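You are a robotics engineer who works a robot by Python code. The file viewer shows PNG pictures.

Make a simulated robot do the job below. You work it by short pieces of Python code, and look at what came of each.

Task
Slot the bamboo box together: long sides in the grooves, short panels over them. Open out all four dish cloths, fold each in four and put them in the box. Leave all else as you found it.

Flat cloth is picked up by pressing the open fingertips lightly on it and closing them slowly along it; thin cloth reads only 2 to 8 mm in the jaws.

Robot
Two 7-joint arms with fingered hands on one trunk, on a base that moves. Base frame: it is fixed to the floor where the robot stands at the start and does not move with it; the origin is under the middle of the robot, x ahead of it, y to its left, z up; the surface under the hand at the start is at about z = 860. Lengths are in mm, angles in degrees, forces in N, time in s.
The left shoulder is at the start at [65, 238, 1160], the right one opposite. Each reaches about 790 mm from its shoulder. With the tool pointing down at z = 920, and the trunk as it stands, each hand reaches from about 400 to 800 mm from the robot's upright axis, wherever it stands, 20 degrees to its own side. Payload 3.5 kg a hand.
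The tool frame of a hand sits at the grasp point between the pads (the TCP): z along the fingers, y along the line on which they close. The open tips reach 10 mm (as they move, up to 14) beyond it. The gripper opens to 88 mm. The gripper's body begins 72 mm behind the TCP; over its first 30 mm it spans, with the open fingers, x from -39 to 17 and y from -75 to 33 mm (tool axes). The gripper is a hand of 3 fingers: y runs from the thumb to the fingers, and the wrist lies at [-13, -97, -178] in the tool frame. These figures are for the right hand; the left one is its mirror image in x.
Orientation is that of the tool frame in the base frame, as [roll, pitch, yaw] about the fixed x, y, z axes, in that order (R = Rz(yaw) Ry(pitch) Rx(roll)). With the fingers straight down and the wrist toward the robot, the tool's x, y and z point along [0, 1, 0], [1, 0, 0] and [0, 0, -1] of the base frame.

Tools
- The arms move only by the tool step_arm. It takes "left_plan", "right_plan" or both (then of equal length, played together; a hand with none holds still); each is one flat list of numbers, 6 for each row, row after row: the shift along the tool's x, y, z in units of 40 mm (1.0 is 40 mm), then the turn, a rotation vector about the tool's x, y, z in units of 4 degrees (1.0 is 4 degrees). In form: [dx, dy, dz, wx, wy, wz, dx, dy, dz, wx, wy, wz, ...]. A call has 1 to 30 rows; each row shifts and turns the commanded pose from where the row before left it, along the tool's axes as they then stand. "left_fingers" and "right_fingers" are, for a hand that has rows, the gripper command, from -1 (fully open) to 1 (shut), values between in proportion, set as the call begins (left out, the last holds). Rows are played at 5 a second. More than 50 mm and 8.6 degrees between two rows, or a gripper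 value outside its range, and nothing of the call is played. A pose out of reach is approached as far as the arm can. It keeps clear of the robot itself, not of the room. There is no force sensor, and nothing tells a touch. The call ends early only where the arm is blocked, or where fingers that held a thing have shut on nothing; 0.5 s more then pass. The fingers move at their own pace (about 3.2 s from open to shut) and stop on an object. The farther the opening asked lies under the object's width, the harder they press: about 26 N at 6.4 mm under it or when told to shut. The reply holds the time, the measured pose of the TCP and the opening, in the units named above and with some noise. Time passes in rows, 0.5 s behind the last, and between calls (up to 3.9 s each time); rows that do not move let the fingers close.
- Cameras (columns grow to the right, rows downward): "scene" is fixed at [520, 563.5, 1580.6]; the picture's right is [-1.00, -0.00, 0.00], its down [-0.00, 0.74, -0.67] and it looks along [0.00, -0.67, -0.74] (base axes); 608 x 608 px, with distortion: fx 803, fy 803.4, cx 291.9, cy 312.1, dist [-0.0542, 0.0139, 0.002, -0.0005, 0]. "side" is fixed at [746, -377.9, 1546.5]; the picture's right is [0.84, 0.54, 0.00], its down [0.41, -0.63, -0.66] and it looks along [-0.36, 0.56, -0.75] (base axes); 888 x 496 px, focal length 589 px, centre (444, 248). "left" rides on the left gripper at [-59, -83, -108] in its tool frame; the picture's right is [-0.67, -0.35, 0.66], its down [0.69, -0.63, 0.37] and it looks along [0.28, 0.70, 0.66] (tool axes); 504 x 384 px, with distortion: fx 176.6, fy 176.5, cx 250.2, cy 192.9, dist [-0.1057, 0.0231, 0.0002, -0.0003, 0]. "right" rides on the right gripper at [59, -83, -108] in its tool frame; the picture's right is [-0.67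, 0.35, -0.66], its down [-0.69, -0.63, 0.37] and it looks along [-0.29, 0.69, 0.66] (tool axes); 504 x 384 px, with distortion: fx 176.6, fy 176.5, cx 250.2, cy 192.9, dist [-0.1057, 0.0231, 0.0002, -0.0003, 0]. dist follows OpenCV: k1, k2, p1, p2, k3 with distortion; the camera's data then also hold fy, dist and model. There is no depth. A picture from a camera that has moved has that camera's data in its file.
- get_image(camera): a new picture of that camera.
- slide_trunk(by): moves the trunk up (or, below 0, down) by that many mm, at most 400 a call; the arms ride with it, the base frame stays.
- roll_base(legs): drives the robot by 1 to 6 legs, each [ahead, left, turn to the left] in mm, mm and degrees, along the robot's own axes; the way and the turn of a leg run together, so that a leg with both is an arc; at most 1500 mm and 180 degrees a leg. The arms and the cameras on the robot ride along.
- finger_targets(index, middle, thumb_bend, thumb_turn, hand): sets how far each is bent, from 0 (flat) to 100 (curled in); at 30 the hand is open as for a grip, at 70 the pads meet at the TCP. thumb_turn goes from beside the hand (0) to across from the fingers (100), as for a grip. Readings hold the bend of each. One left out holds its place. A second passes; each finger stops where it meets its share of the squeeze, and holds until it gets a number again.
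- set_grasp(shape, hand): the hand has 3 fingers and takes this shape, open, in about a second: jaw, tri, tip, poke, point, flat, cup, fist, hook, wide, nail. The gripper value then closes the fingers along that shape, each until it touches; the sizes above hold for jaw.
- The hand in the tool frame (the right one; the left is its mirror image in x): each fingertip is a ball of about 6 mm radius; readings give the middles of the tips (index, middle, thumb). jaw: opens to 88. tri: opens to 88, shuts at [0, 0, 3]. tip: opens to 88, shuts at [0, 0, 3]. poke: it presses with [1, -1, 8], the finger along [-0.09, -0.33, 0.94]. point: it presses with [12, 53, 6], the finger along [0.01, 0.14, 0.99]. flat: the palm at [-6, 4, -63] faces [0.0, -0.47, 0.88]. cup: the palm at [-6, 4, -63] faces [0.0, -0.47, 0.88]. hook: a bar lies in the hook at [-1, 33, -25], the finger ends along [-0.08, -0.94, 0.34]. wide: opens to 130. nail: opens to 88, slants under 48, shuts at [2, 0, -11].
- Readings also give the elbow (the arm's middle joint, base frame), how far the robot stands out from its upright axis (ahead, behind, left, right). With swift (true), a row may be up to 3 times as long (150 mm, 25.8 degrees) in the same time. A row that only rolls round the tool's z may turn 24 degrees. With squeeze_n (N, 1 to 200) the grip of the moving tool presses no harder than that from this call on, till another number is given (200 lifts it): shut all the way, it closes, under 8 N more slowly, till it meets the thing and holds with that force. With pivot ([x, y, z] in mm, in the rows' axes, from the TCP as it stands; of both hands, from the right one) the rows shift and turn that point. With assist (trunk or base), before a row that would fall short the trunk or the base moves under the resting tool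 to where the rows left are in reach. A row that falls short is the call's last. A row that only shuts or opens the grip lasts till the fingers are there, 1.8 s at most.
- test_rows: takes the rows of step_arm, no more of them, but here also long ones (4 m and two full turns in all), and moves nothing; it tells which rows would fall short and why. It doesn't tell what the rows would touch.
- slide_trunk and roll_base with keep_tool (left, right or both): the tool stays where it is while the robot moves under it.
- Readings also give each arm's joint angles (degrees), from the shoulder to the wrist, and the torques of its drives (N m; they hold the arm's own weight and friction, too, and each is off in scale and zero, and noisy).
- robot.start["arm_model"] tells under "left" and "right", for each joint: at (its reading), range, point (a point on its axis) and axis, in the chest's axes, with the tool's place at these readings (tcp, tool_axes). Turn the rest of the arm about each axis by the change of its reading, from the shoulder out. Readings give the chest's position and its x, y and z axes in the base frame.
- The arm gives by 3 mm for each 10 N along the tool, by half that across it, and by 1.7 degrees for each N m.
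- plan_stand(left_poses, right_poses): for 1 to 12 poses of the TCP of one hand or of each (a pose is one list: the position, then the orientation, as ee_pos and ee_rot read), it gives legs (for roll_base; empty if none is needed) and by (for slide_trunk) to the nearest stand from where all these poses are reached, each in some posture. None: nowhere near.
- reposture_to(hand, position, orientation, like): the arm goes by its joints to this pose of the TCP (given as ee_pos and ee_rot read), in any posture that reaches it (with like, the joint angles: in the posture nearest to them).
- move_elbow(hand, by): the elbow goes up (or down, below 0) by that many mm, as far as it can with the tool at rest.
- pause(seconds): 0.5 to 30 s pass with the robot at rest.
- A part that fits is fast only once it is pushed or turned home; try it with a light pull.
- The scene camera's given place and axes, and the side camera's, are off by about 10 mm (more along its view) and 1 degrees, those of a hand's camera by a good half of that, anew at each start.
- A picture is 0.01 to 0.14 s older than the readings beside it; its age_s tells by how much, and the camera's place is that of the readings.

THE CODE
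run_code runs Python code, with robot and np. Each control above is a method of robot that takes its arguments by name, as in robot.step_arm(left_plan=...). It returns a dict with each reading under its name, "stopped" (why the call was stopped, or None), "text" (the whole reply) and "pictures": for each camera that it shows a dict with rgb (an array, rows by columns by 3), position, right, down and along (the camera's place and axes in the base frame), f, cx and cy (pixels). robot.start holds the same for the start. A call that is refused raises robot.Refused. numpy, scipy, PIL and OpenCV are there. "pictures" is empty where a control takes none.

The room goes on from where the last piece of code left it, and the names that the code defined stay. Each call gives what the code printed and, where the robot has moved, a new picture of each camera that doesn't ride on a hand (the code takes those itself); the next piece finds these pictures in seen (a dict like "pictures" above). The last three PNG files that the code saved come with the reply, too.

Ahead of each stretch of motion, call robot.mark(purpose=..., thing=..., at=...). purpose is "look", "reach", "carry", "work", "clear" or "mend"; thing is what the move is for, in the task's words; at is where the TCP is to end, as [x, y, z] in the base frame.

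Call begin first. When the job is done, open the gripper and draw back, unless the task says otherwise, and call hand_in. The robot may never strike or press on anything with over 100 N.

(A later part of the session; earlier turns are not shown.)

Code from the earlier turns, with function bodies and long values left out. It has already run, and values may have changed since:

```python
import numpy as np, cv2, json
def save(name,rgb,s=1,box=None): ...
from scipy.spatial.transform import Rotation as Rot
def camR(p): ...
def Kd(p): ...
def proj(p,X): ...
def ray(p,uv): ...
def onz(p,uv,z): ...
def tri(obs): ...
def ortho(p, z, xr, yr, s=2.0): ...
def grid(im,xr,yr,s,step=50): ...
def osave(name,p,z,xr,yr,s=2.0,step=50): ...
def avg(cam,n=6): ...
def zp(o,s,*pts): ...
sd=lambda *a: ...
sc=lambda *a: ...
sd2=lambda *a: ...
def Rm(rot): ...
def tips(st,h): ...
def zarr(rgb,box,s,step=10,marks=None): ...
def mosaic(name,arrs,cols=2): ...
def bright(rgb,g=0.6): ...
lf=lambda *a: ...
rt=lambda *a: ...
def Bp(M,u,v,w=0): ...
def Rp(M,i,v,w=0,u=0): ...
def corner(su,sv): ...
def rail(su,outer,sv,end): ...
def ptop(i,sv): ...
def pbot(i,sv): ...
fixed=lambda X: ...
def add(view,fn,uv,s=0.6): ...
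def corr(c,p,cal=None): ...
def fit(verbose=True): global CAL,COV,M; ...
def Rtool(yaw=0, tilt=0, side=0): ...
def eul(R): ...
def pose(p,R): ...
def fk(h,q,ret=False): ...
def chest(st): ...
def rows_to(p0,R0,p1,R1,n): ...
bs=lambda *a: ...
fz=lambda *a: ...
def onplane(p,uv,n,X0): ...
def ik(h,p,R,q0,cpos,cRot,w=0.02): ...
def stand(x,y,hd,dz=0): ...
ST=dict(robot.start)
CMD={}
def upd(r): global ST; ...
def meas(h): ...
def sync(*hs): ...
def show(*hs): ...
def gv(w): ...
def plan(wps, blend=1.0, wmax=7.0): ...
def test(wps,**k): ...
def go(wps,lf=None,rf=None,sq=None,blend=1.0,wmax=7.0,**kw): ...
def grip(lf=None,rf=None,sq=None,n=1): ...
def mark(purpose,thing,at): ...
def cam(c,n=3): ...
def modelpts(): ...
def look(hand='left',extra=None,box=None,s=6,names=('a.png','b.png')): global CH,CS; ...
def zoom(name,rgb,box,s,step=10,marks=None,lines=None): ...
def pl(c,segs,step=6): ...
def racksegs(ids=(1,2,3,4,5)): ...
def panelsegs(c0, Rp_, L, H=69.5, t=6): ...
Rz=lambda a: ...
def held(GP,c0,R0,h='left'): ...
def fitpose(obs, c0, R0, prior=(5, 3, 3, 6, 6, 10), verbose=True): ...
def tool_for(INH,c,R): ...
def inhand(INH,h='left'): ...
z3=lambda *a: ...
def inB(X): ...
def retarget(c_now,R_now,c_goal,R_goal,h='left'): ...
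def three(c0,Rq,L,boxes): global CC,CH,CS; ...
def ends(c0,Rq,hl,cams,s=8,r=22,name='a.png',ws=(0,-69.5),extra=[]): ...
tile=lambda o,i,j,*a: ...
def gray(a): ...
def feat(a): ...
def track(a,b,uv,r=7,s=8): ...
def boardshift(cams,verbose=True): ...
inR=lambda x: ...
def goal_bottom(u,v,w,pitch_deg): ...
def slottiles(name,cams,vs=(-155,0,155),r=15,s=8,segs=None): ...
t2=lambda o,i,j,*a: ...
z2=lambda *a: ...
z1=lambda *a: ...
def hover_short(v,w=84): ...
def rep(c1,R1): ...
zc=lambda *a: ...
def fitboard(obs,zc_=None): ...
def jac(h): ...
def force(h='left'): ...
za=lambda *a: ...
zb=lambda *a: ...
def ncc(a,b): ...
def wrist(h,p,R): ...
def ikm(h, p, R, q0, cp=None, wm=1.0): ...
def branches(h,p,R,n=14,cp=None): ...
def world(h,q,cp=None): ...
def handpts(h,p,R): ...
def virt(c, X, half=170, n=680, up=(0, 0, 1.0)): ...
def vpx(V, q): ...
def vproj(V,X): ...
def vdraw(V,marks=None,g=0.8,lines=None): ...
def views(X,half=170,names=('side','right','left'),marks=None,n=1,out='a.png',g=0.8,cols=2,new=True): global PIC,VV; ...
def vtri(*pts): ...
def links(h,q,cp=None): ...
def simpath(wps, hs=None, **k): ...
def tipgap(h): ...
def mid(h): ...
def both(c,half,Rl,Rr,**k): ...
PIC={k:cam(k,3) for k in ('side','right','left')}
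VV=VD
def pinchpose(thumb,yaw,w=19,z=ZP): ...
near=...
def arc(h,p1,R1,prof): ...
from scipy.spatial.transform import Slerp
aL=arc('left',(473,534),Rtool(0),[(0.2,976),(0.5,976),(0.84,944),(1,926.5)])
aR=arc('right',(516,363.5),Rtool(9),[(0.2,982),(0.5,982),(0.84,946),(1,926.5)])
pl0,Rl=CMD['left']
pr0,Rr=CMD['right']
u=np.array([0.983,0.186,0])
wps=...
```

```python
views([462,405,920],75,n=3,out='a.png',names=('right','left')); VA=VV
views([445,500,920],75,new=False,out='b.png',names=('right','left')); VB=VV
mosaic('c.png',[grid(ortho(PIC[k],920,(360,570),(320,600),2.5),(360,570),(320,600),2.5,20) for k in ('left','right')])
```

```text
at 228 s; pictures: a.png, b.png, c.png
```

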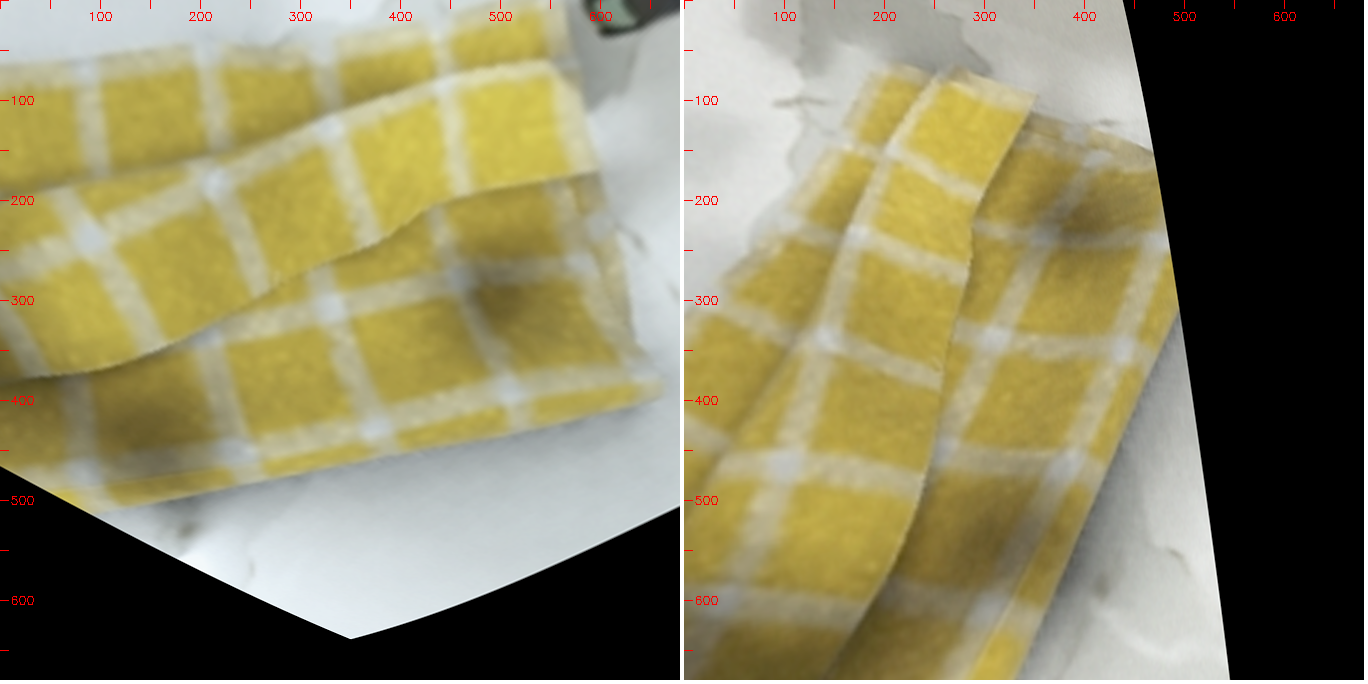

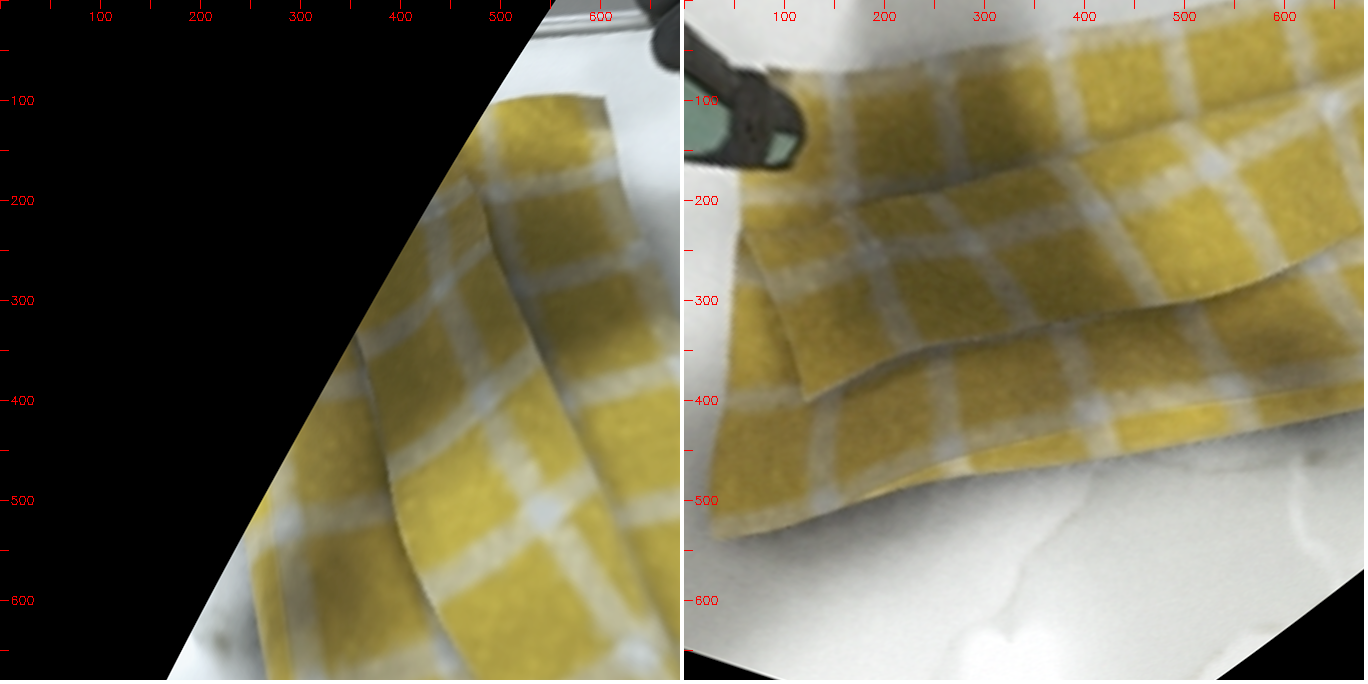

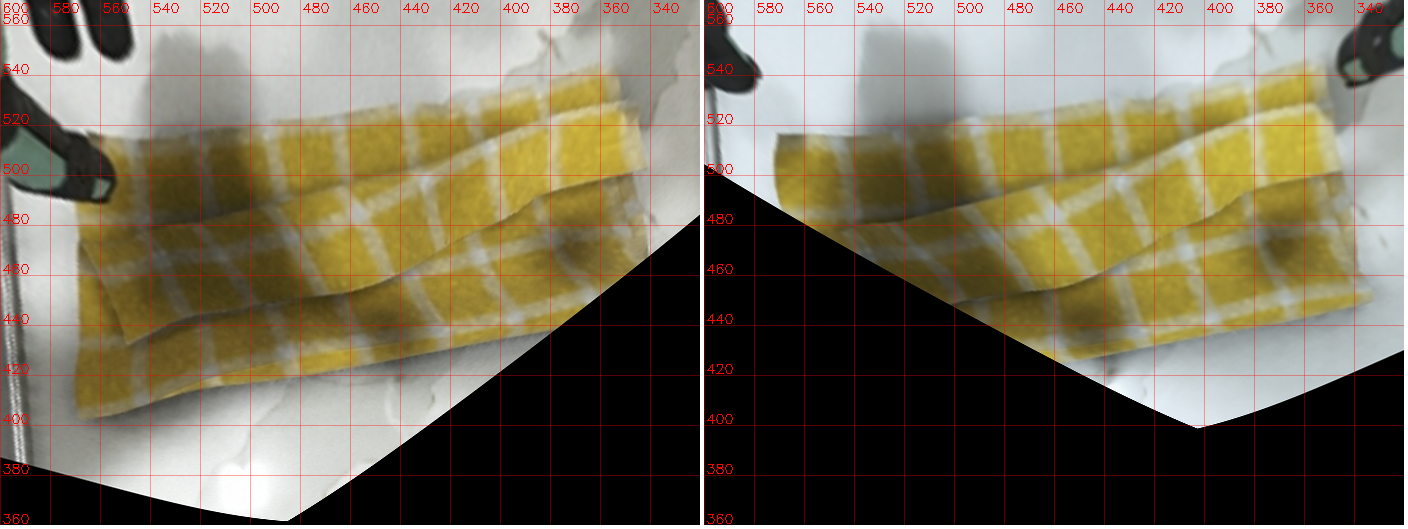

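```python
VV=VA
print('hem corner D',vtri((0,(597,171)),(1,(351,96))))
print('hem edge s1',vtri((0,(462,194)),(1,(295,193))))
print('hem edge s2',vtri((0,(372,245)),(1,(285,275))))
print('hem edge s3',vtri((0,(260,297)),(1,(256,385))))
print('hem edge s4',vtri((0,(157,350)),(1,(237,482))))
print('hem cross3',vtri((0,(215,183)),(1,(140,338))))
print('hem cross4',vtri((0,(90,238)),(1,(103,465))))
print('top cross1',vtri((0,(458,277)),(1,(362,235))))
print('top cross2',vtri((0,(331,308)),(1,(308,338))))
print('top cross3',vtri((0,(210,335)),(1,(263,455))))
print('loop cross2',vtri((0,(375,428)),(1,(440,350))))
print('loop cross3',vtri((0,(235,452)),(1,(385,465))))
print('bottom edge s2',vtri((0,(325,45)),(1,(95,225))))
VV=VB
print('hem edge s5',vtri((0,(424,592)),(1,(590,275))))
print('hem edge s6',vtri((0,(391,472)),(1,(465,305))))
print('hem edge s7',vtri((0,(361,350)),(1,(340,328))))
print('hem cross5',vtri((0,(541,512)),(1,(525,168))))
print('hem cross7',vtri((0,(443,290)),(1,(288,242))))
print('B',vtri((0,(604,98)),(1,(85,68))))
print('loop',vtri((0,(283,523)),(1,(545,385))))
```

```text
hem corner D (array([499.2, 348.3, 927. ]), [[-0.0, 0.1], [-0.2, 0.0]])
hem edge s1 (array([495.9, 376.8, 919.1]), [[-0.1, 0.2], [-0.2, -0.0]])
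hem edge s2 (array([483.6, 397.5, 918.3]), [[-0.2, 0.5], [-0.6, -0.1]])
hem edge s3 (array([472.2, 422.9, 915.2]), [[-0.1, 0.2], [-0.2, -0.0]])
hem edge s4 (array([459.2, 444.4, 921.7]), [[-0.1, 0.2], [-0.2, -0.1]])
hem cross3 (array([495. , 432.3, 926.2]), [[-0.1, 0.2], [-0.2, -0.1]])
hem cross4 (array([482. , 458. , 925.9]), [[-0.5, 0.8], [-0.8, -0.3]])
top cross1 (array([476. , 377.7, 918.4]), [[-0.4, 1.1], [-1.4, -0.1]])
top cross2 (array([469.8, 406.8, 915.7]), [[-0.1, 0.1], [-0.1, -0.0]])
top cross3 (array([463.1, 434.1, 910.7]), [[-0.9, 1.4], [-1.5, -0.4]])
loop cross2 (array([442.1, 397.6, 925.4]), [[-0.5, 1.1], [-1.6, -0.1]])
loop cross3 (array([437. , 426.6, 927. ]), [[-1.0, 1.6], [-1.7, -0.4]])
bottom edge s2 (array([537.4, 408. , 908.1]), [[-0.1, 0.1], [-0.1, -0.0]])
hem edge s5 (array([458.9, 445.4, 918.6]), [[-0.4, 0.6], [-0.7, -0.2]])
hem edge s6 (array([454.8, 472.1, 911.4]), [[-0.3, 0.4], [-0.3, -0.1]])
hem edge s7 (array([449.7, 500.9, 913.1]), [[-0.3, 0.3], [-0.2, -0.1]])
hem cross5 (array([482.2, 458.6, 924.2]), [[-0.3, 0.4], [-0.4, -0.1]])
hem cross7 (array([468.7, 512.1, 919.9]), [[-0.3, 0.3], [-0.3, -0.1]])
B (array([511.4, 560.2, 929.4]), [[-0.5, 0.8], [-0.6, -0.3]])
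loop (array([433. , 457.5, 926.6]), [[0.0, -0.0], [0.0, 0.0]])
at 228 s; pictures: none, as the robot has not moved
```

```python
def bythumb(h,X,R,w): return np.array(X,float)-R@np.array([0,-(w/2+6.5),3.])
Rl=Rtool(3,20); Rr=Rtool(11,20); W=44
tl=np.array([433,519,921.5]); tr=np.array([482,374,922.])
f=lambda dl,dr,dz=0,**k: dict(left=(bythumb('left',tl+dl*u+[0,0,dz-0.8],Rl,W),Rl),right=(bythumb('right',tr+dr*u+[0,0,dz+0.4],Rr,W),Rr),**k)
wps=[f(0,0,28,v=15),f(0,0,0,v=10),f(45,38,0,v=10)]
if test(wps):
    mark('work','yellow dish cloth',wps[-1]['right'][0])
    go(wps,lf=gv(W),rf=gv(W)); show(); print(tips(ST,'left')[2],tips(ST,'right')[2])
    views([480,450,920],150,n=2)
```

```text
12 rows: every row is in reach
left pos [503.8, 527.3, 934.4] rot [159.8, 0.3, 92.9] w 42.6 err [ 0.8 -1.4  1.1] q [47.0, 36.0, -65.0, 96.0, 20.0, -75.0, 101.0] tips [[-5.2, 27.6, 2.8], [10.7, 27.1, 3.5], [0.0, -28.2, 2.4]]
right pos [545.4, 386.1, 934.8] rot [159.8, -0.1, 100.8] w 43.0 err [ 0.8  0.1 -0.2] q [68.0, 31.0, -89.0, 84.0, 27.0, -68.0, 117.0] tips [[5.5, 27.7, 3.6], [-8.5, 29.0, 2.8], [0.7, -28.6, 2.7]]
t 230.8 base [-34.1, 381.1, 5.0] chest [-50.9, 379.8, 1281.0]
[478.19922013 525.94026182 922.41037189] [519.81509201 381.95408833 922.39178098]
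at 231 s; pictures: scene, side, a.png
```

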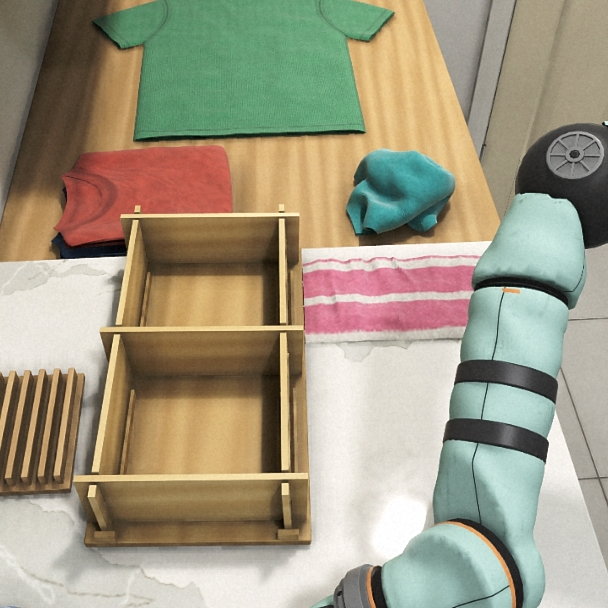

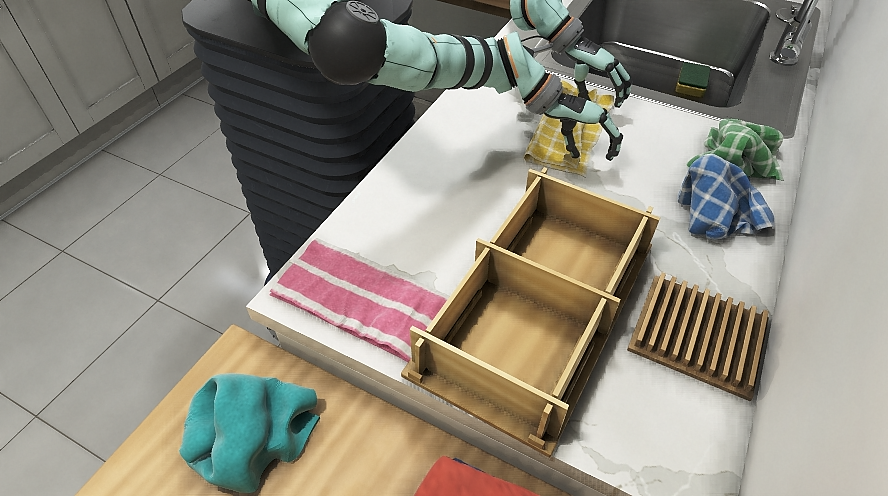

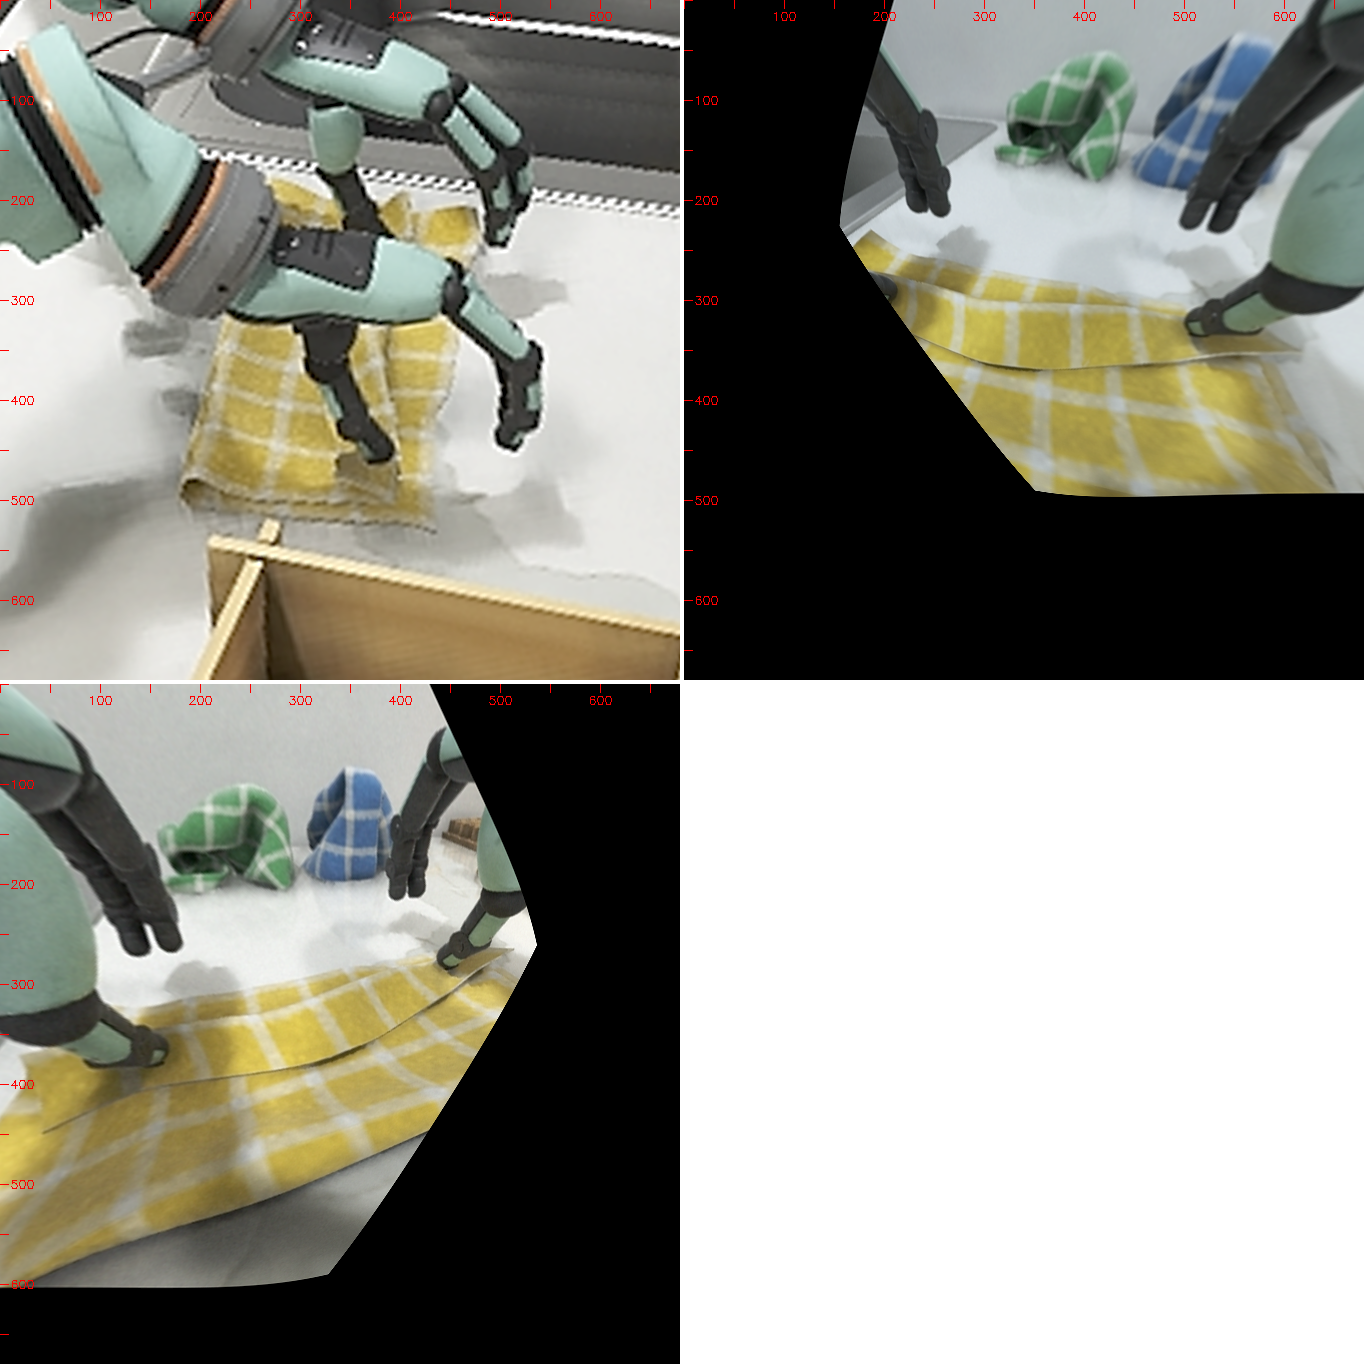

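```python
PIC={k:cam(k,3) for k in ('side','right','left')}
mosaic('c.png',[grid(ortho(PIC[k],918,(380,580),(320,600),2.5),(380,580),(320,600),2.5,20) for k in ('left','right','side')])
```

```text
at 231 s; pictures: c.png
```

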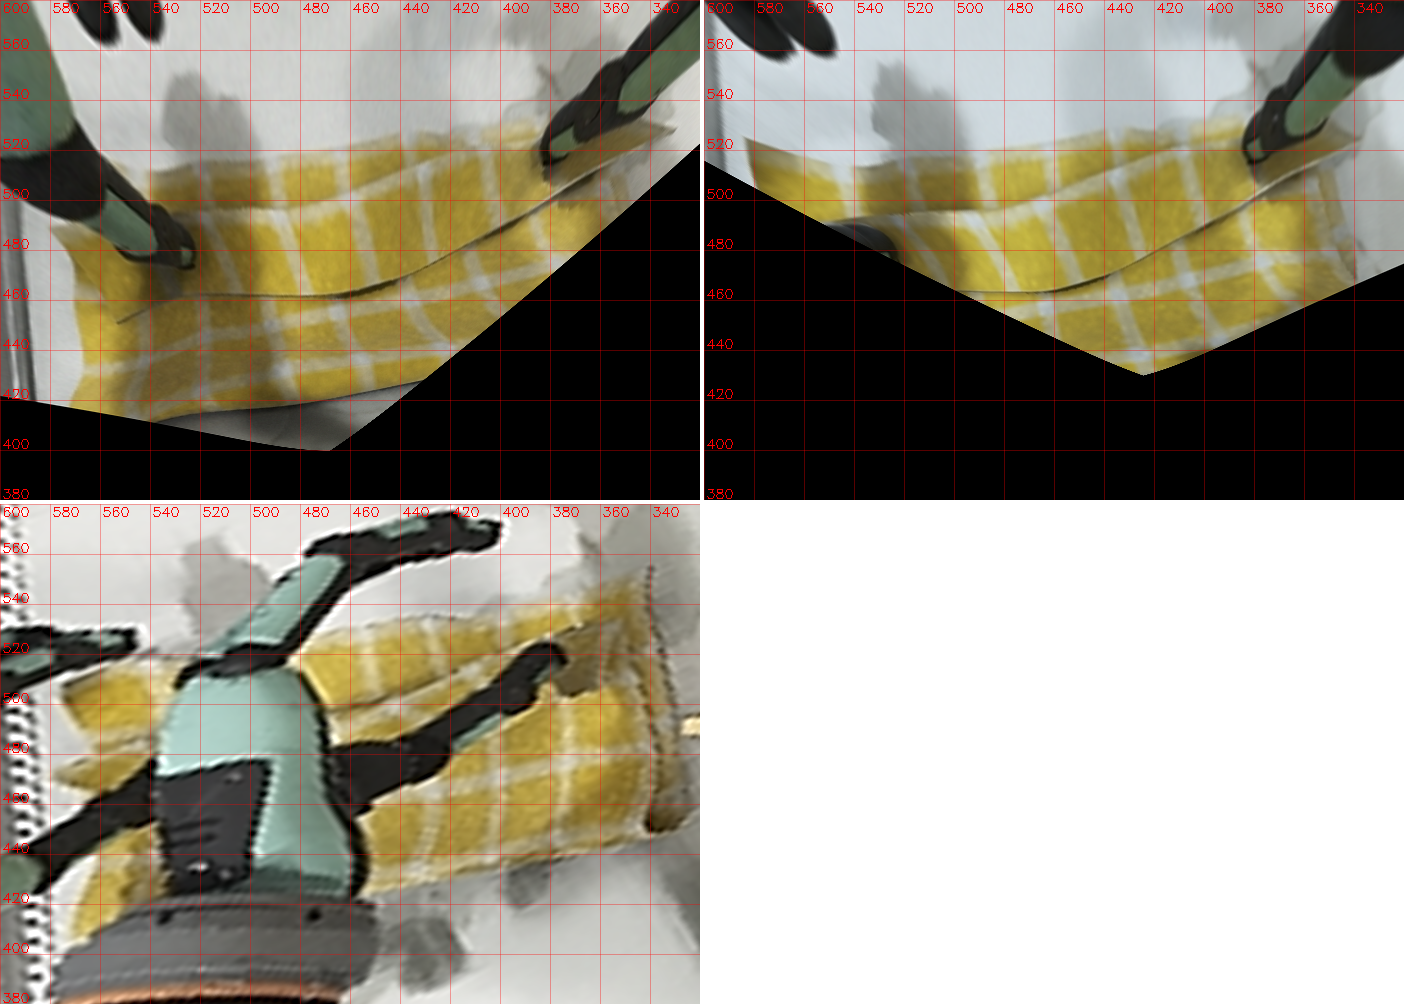

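```python
def dirv(yaw): return np.array([np.cos(np.radians(yaw)),np.sin(np.radians(yaw)),0])
yl,yr=5,15; W0,W1=12,66
tl=np.array([444.5,520,0]); tr=np.array([483,380,0])
def sp(W,z,tilt,**k): return dict(left=(tl+dirv(yl)*(W/2+6.5)+[-0.6,1,z],Rtool(yl,tilt)),right=(tr+dirv(yr)*(W/2+6.5)+[-0.5,0,z+0.7],Rtool(yr,tilt)),**k)
pl0,Rl=CMD['left']; pr0,Rr=CMD['right']
w0=[{'left':(pl0+[-4,0,14],Rl),'right':(pr0+[-4,0,14],Rr),'v':10},sp(W0,944,3,v=14),sp(W0,930,3,v=10),sp(W0,920.5,3,v=5)]
if test(w0):
    mark('mend','yellow dish cloth',w0[-1]['right'][0])
    go(w0,lf=gv(W0),rf=gv(W0)); show(); near(out='a.png');
```

```text
10 rows: every row is in reach
left pos [456.4, 521.1, 921.9] rot [176.9, 0.0, 94.8] w 13.9 err [ 0.  -1.   1.4] q [48.0, 36.0, -63.0, 99.0, 44.0, -87.0, 98.0] tips [[-4.7, 12.5, 3.0], [9.8, 11.8, 2.7], [0.2, -12.1, 2.4]]
right pos [495.4, 383.2, 922.0] rot [176.8, -0.1, 104.8] w 11.5 err [ 0.8 -0.   0.8] q [72.0, 33.0, -91.0, 89.0, 49.0, -65.0, 103.0] tips [[5.1, 12.2, 4.2], [-8.8, 12.1, 2.7], [-0.1, -13.1, 2.1]]
t 233.2 base [-34.1, 381.1, 5.0] chest [-51.8, 379.5, 1281.5]
at 233 s; pictures: scene, side, a.png
```

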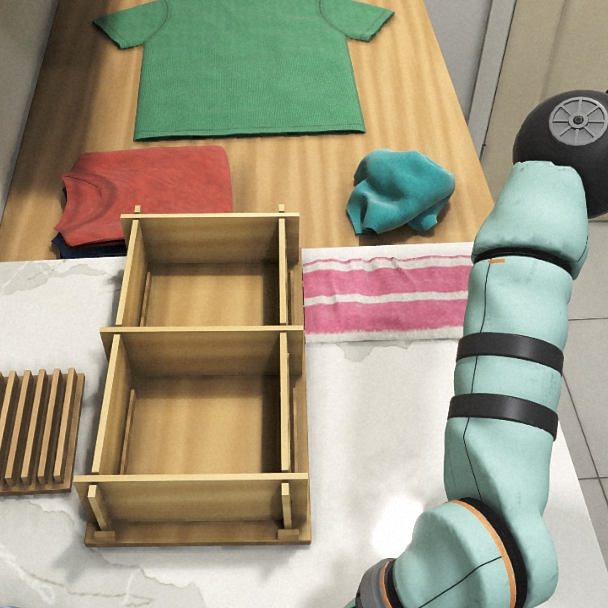

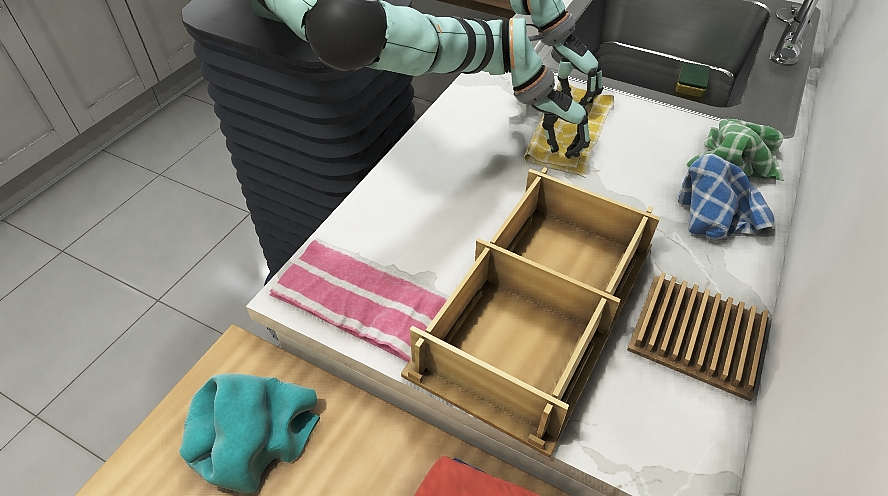

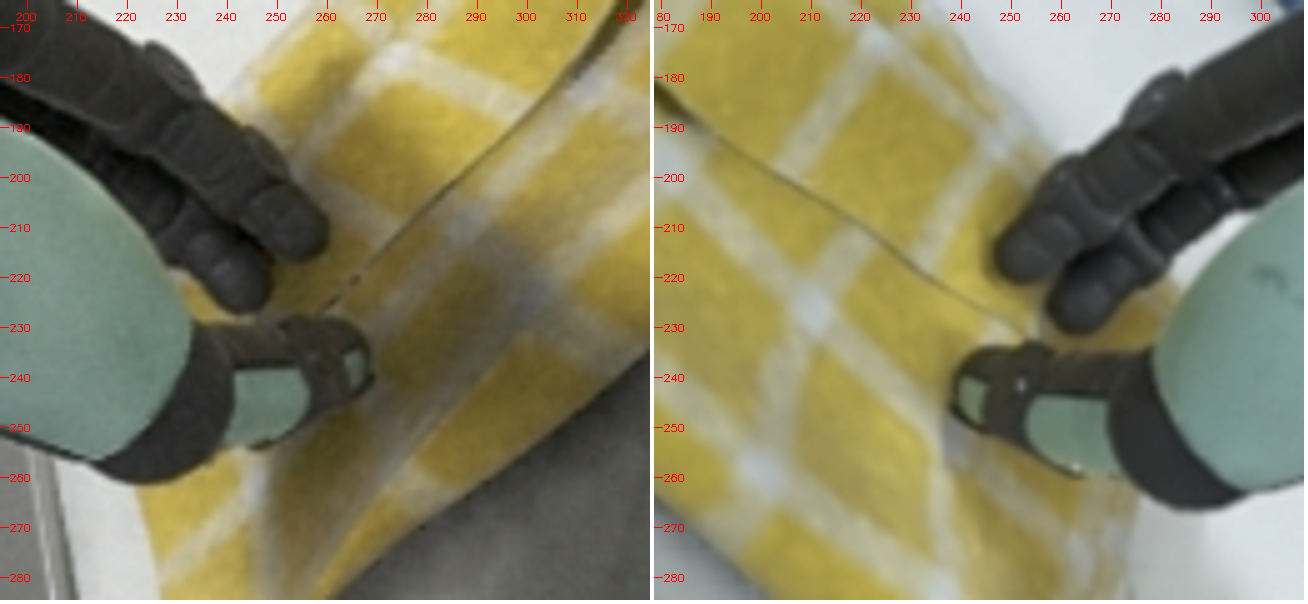

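```python
w1=[sp(W0,919.2,1.0,v=3)]
go(w1)
w2=[sp(W1,919.0,0.5,v=2.8)]
go(w2,lf=gv(W1),rf=gv(W1),blend=0.5); show()
views([490,450,920],150,n=2)
```

```text
left pos [484.1, 522.7, 920.9] rot [179.7, -0.1, 94.8] w 58.2 err [ 0.9 -1.7  1.9] q [52.0, 33.0, -62.0, 90.0, 49.0, -83.0, 92.0] tips [[-5.8, 32.5, 4.0], [9.0, 32.9, 3.1], [0.6, -36.8, 2.5]]
right pos [521.1, 389.9, 920.6] rot [179.5, -0.1, 104.9] w 65.1 err [ 0.4 -0.3  0.9] q [74.0, 30.0, -90.0, 79.0, 56.0, -60.0, 94.0] tips [[4.8, 38.5, 3.2], [-8.9, 39.1, 3.4], [-0.1, -38.8, 3.1]]
t 236.6 base [-34.1, 381.1, 5.0] chest [-52.0, 379.5, 1281.4]
at 237 s; pictures: scene, side, a.png
```

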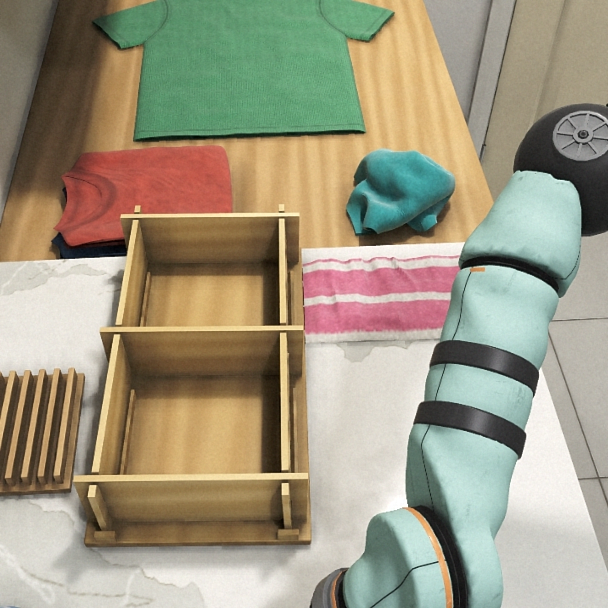

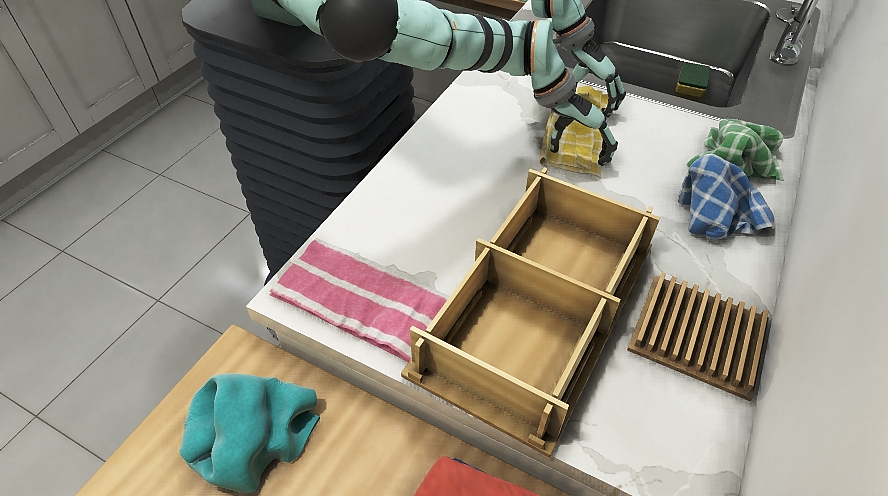

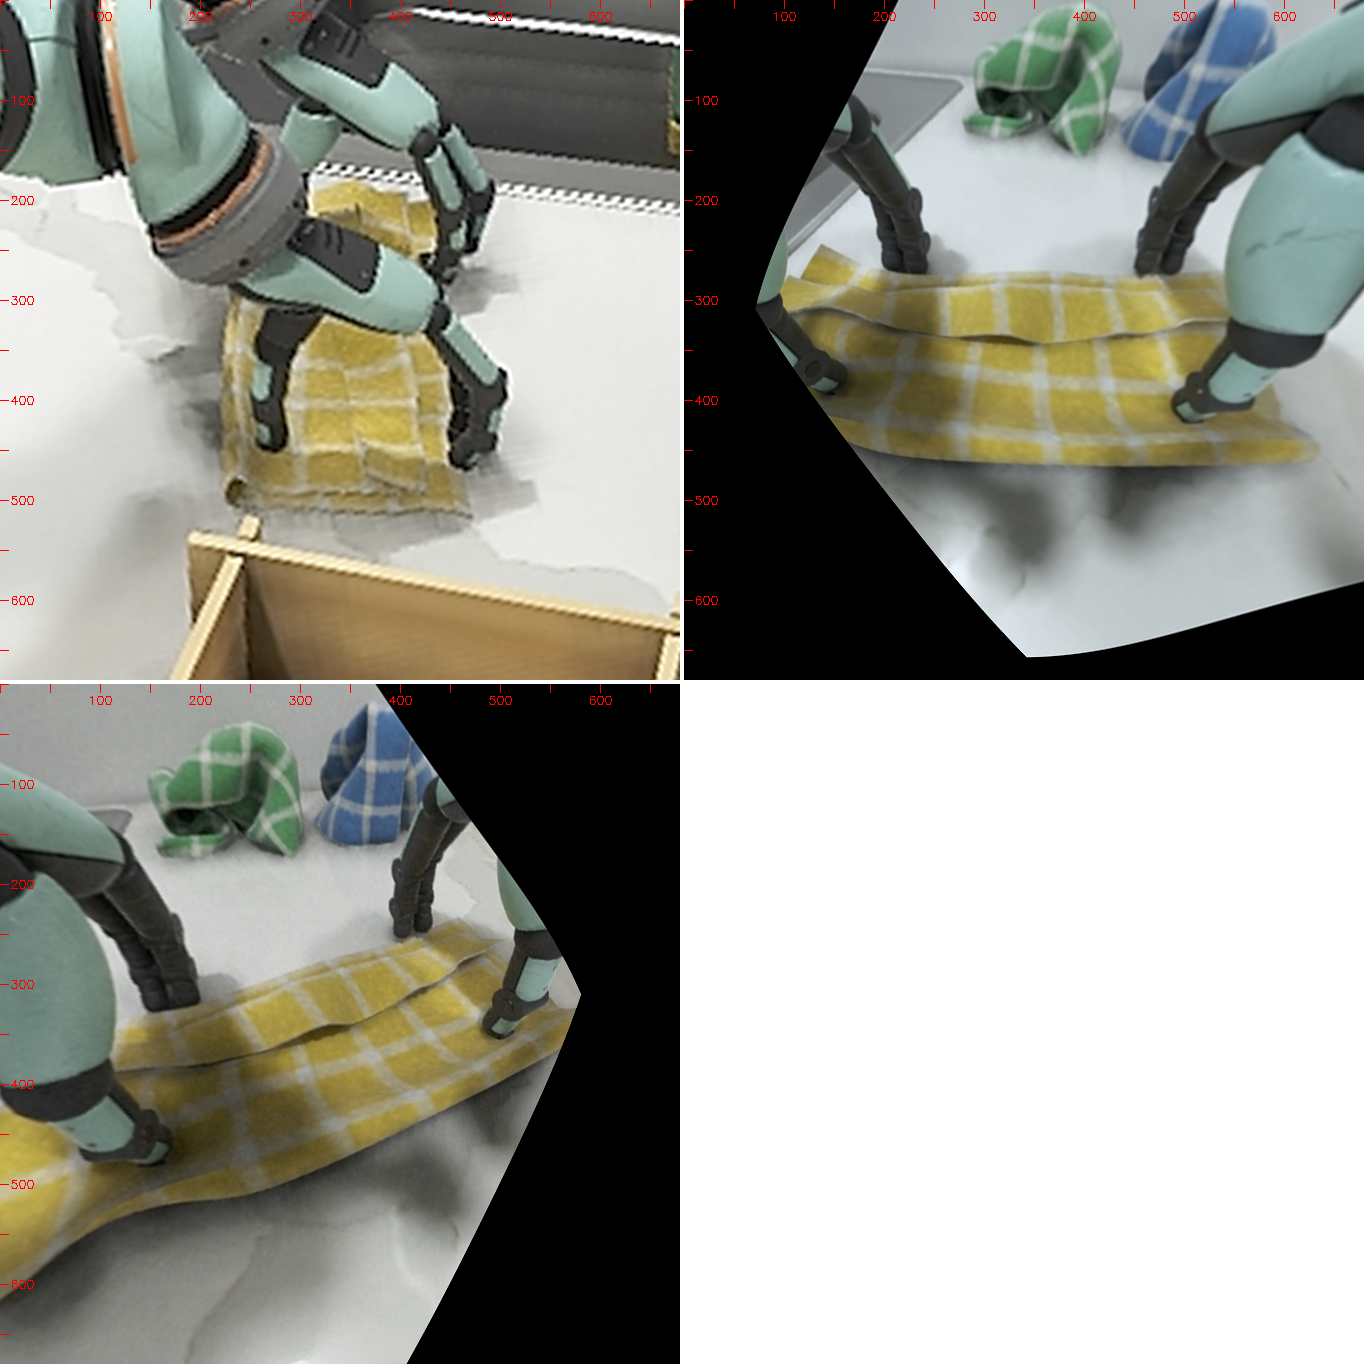

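```python
pl0,Rl=CMD['left']; pr0,Rr=CMD['right']
wps=[{'left':(pl0+[0,0,14],Rl),'right':(pr0+[0,0,14],Rr),'v':10},{'left':([432,535,985],Rtool(3)),'right':([468,368,985],Rtool(10)),'v':25}]
mark('mend','yellow dish cloth',wps[-1]['right'][0])
go(wps,lf=gv(34),rf=gv(34)); show()
PIC={k:cam(k,3) for k in ('side','right','left')}
mosaic('c.png',[grid(ortho(PIC[k],915,(390,590),(320,600),2.5),(390,590),(320,600),2.5,20) for k in ('left','right','side')])
views([490,450,920],140,new=False)
```

```text
STOPPED: stopped in row 5 (left hand): the held thing left the tool; the commanded pose is now the measured one
time_s: 238.1
left_ee_pos: [444.9, 532.0, 973.1]
left_ee_rot: [179.8, -0.1, 93.5]
left_gripper_width: 31.7
left_shape: jaw
left_bend: [54.0, 55.0, 56.0, 100.0]
left_fingertips: [[-5.1, 23.0, 3.8], [8.8, 23.4, 4.0], [-0.9, -23.6, 3.0]]
left_joint angles: [51.6, 40.9, -59.9, 106.7, 56.9, -94.6, 98.6]
left_joint torques: [12.07, 3.82, 4.68, 1.95, -0.22, -0.06, 0.14]
left_elbow: [195.0, 784.0, 1152.0]
right_ee_pos: [481.9, 373.3, 972.6]
right_ee_rot: [179.9, -0.3, 101.2]
right_gripper_width: 34.7
right_shape: jaw
right_bend: [55.0, 54.0, 55.0, 100.0]
right_fingertips: [[5.0, 21.8, 3.6], [-9.1, 23.1, 2.9], [0.4, -22.8, 2.2]]
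right_joint angles: [77.6, 38.2, -89.4, 97.2, 61.3, -73.5, 107.1]
right_joint torques: [18.28, 4.96, 5.39, 0.63, -0.32, -0.1, -0.05]
right_elbow: [317.0, 80.0, 1252.0]
left joints allow a turn about the tool's z of: [290.0, -50.0]
right joints allow a turn about the tool's z of: [60.0, -40.0]
trunk travel left (down, up): [-356.0, 99.0]
robot x, y, heading: [-34.1, 381.1, 5.0]
stands out: [570.0, 240.0, 450.0, 400.0]
chest position: [-50.8, 379.7, 1281.0]
chest axes: [[0.9955, 0.0892, -0.0305], [-0.0892, 0.996, -0.0002], [0.0304, 0.0029, 0.9995]]
stopped in row 5 (left hand): the held thing left the tool; the commanded pose is now the measured one
left pos [444.9, 532.0, 973.1] rot [179.8, -0.1, 93.5] w 31.7 err [0. 0. 0.] q [52.0, 41.0, -60.0, 107.0, 57.0, -95.0, 99.0] tips [[-5.1, 23.0, 3.8], [8.8, 23.4, 4.0], [-0.9, -23.6, 3.0]]
right pos [481.9, 373.3, 972.6] rot [179.9, -0.3, 101.2] w 34.7 err [0. 0. 0.] q [78.0, 38.0, -89.0, 97.0, 61.0, -74.0, 107.0] tips [[5.0, 21.8, 3.6], [-9.1, 23.1, 2.9], [0.4, -22.8, 2.2]]
t 238.1 base [-34.1, 381.1, 5.0] chest [-50.8, 379.7, 1281.0]
at 238 s; pictures: scene, side, c.png, a.png
```

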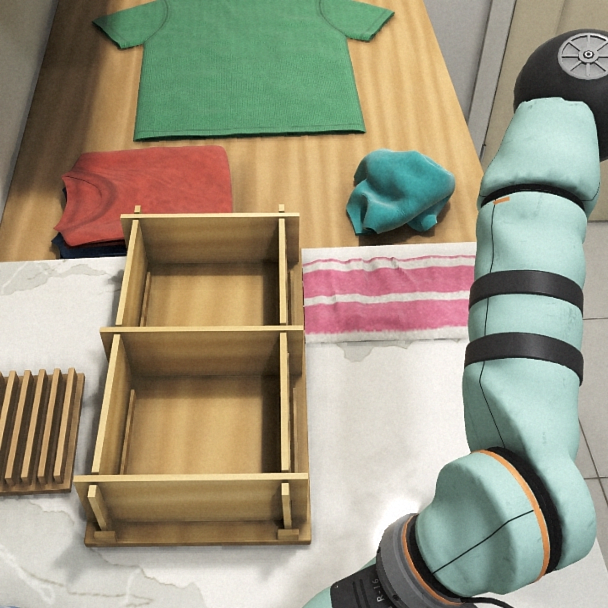

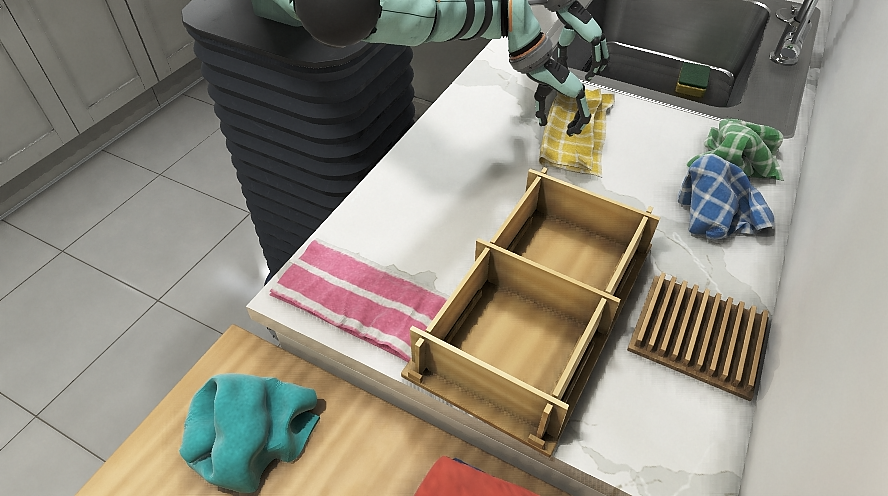

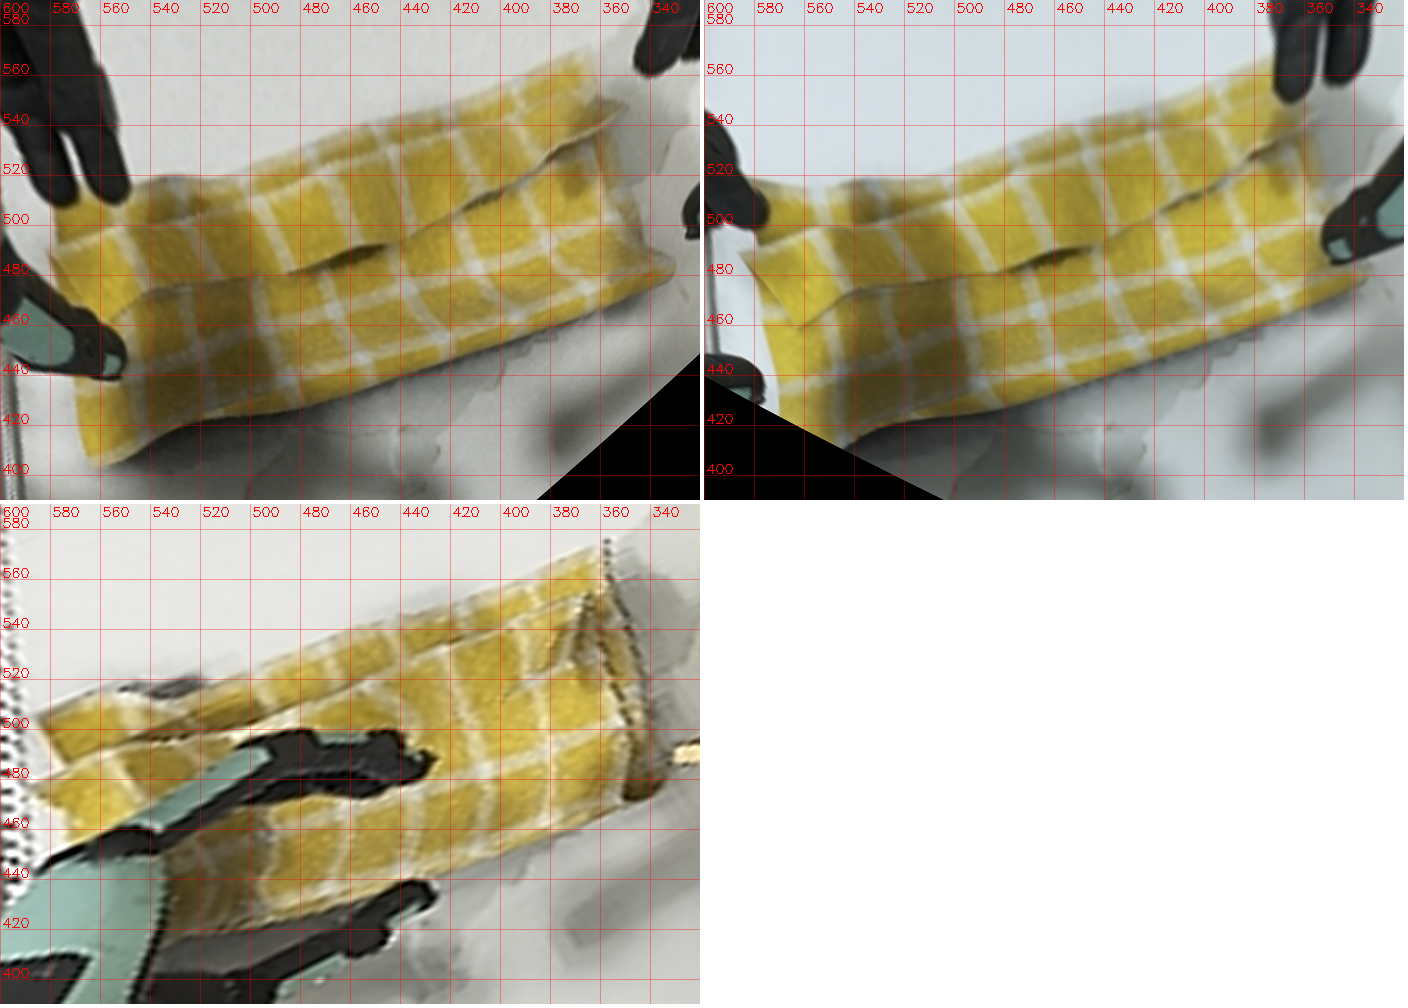

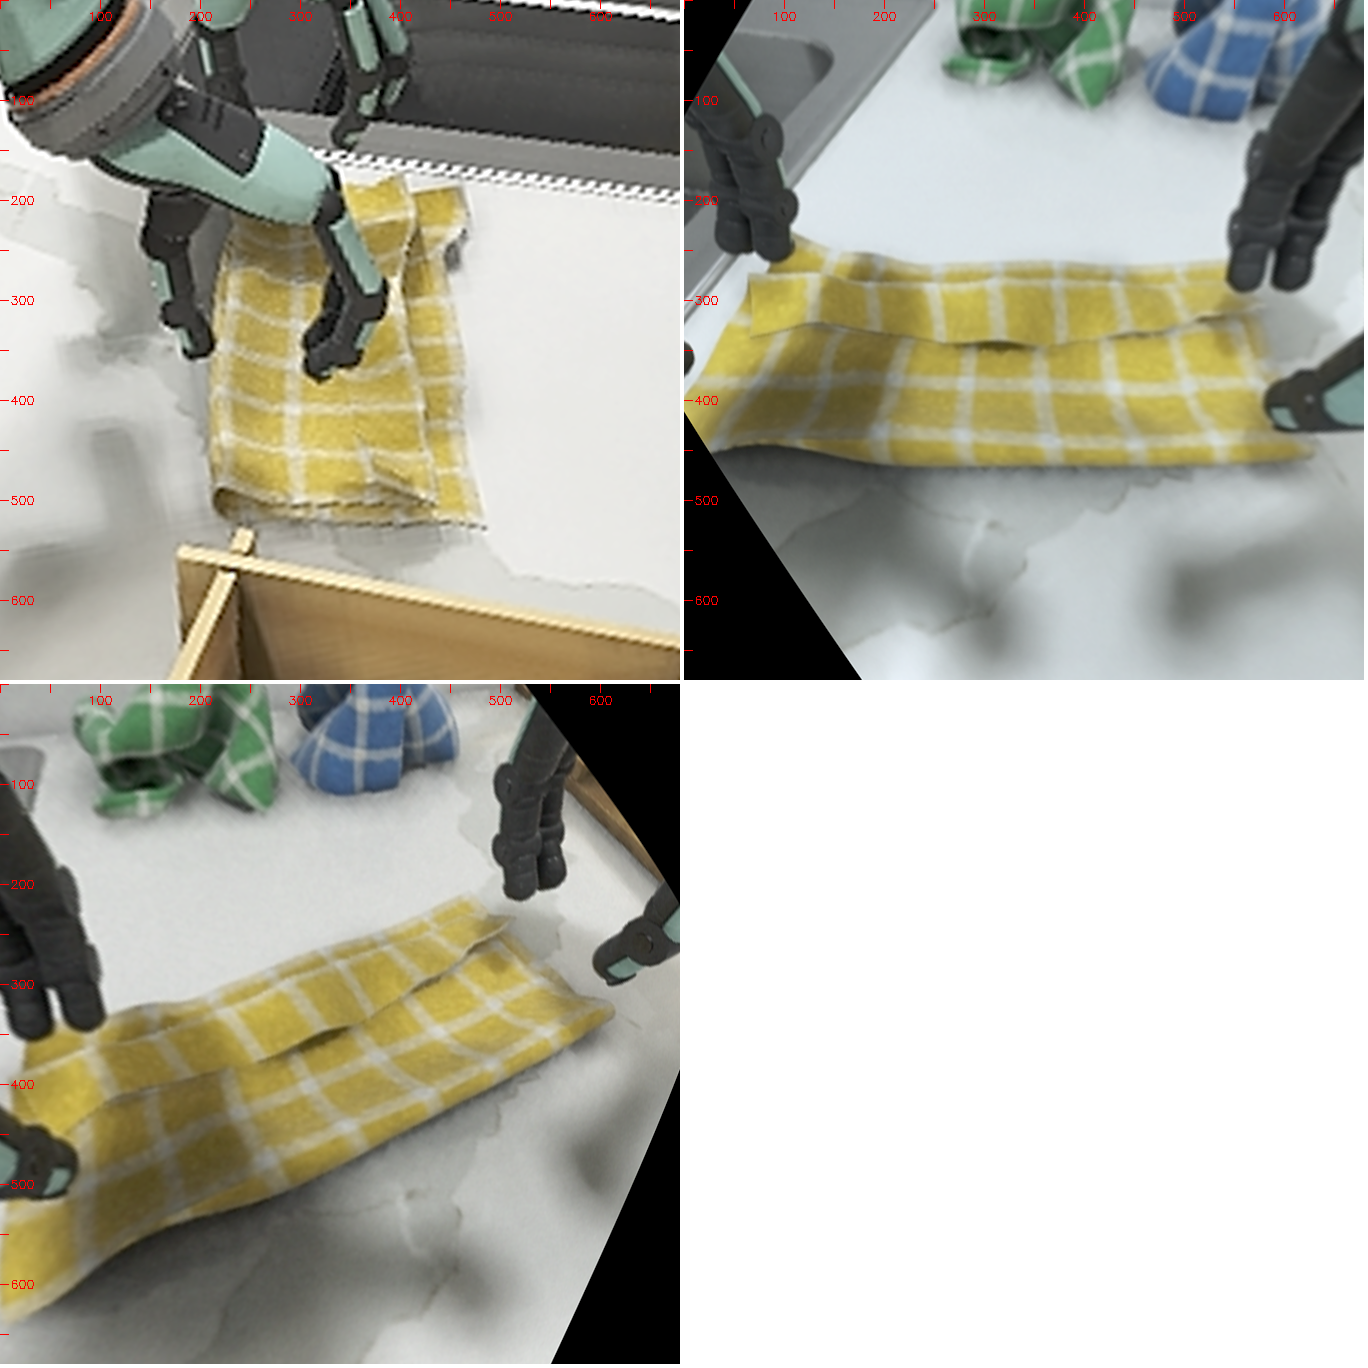

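```python
def foldpinch(nose,yaw,w=28,before=10,z=919.0,tilt=2):
    return np.r_[np.array(nose)+dirv(yaw)[:2]*(w/2+6.5-before),z],Rtool(yaw,tilt)
PL=foldpinch((411,542),13); PR=foldpinch((461,369),20,z=919.5)
offL=np.array([-0.7,1.1,0]); offR=np.array([-0.5,0,0])
def down(PL=None,PR=None,hs=(32,9,0),vs=(20,14,6)):
    out=[]
    for h_,v_ in zip(hs,vs):
        w_={'v':v_}
        if PL is not None: w_['left']=(PL[0]+offL+[0,0,h_],PL[1])
        if PR is not None: w_['right']=(PR[0]+offR+[0,0,h_],PR[1])
        out.append(w_)
    return out
wps=down(PL,PR)
if test(wps):
    mark('mend','yellow dish cloth',PR[0])
    go(wps,lf=gv(29),rf=gv(29)); show(); near(out='a.png');
```

```text
6 rows: every row is in reach
left pos [420.2, 545.5, 921.4] rot [178.0, -0.1, 103.0] w 27.5 err [-0.3  0.   2.4] q [44.0, 39.0, -63.0, 107.0, 47.0, -98.0, 111.0] tips [[-5.3, 20.7, 3.9], [8.6, 21.3, 2.3], [0.4, -21.6, 2.8]]
right pos [470.1, 372.8, 920.8] rot [177.8, -0.1, 110.2] w 29.4 err [-0.3  0.2  1.3] q [71.0, 37.0, -91.0, 95.0, 48.0, -63.0, 100.0] tips [[5.1, 19.8, 3.5], [-9.1, 20.1, 3.3], [0.3, -20.9, 2.5]]
t 239.8 base [-34.1, 381.1, 5.0] chest [-52.2, 379.4, 1281.1]
at 240 s; pictures: scene, side, a.png
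```

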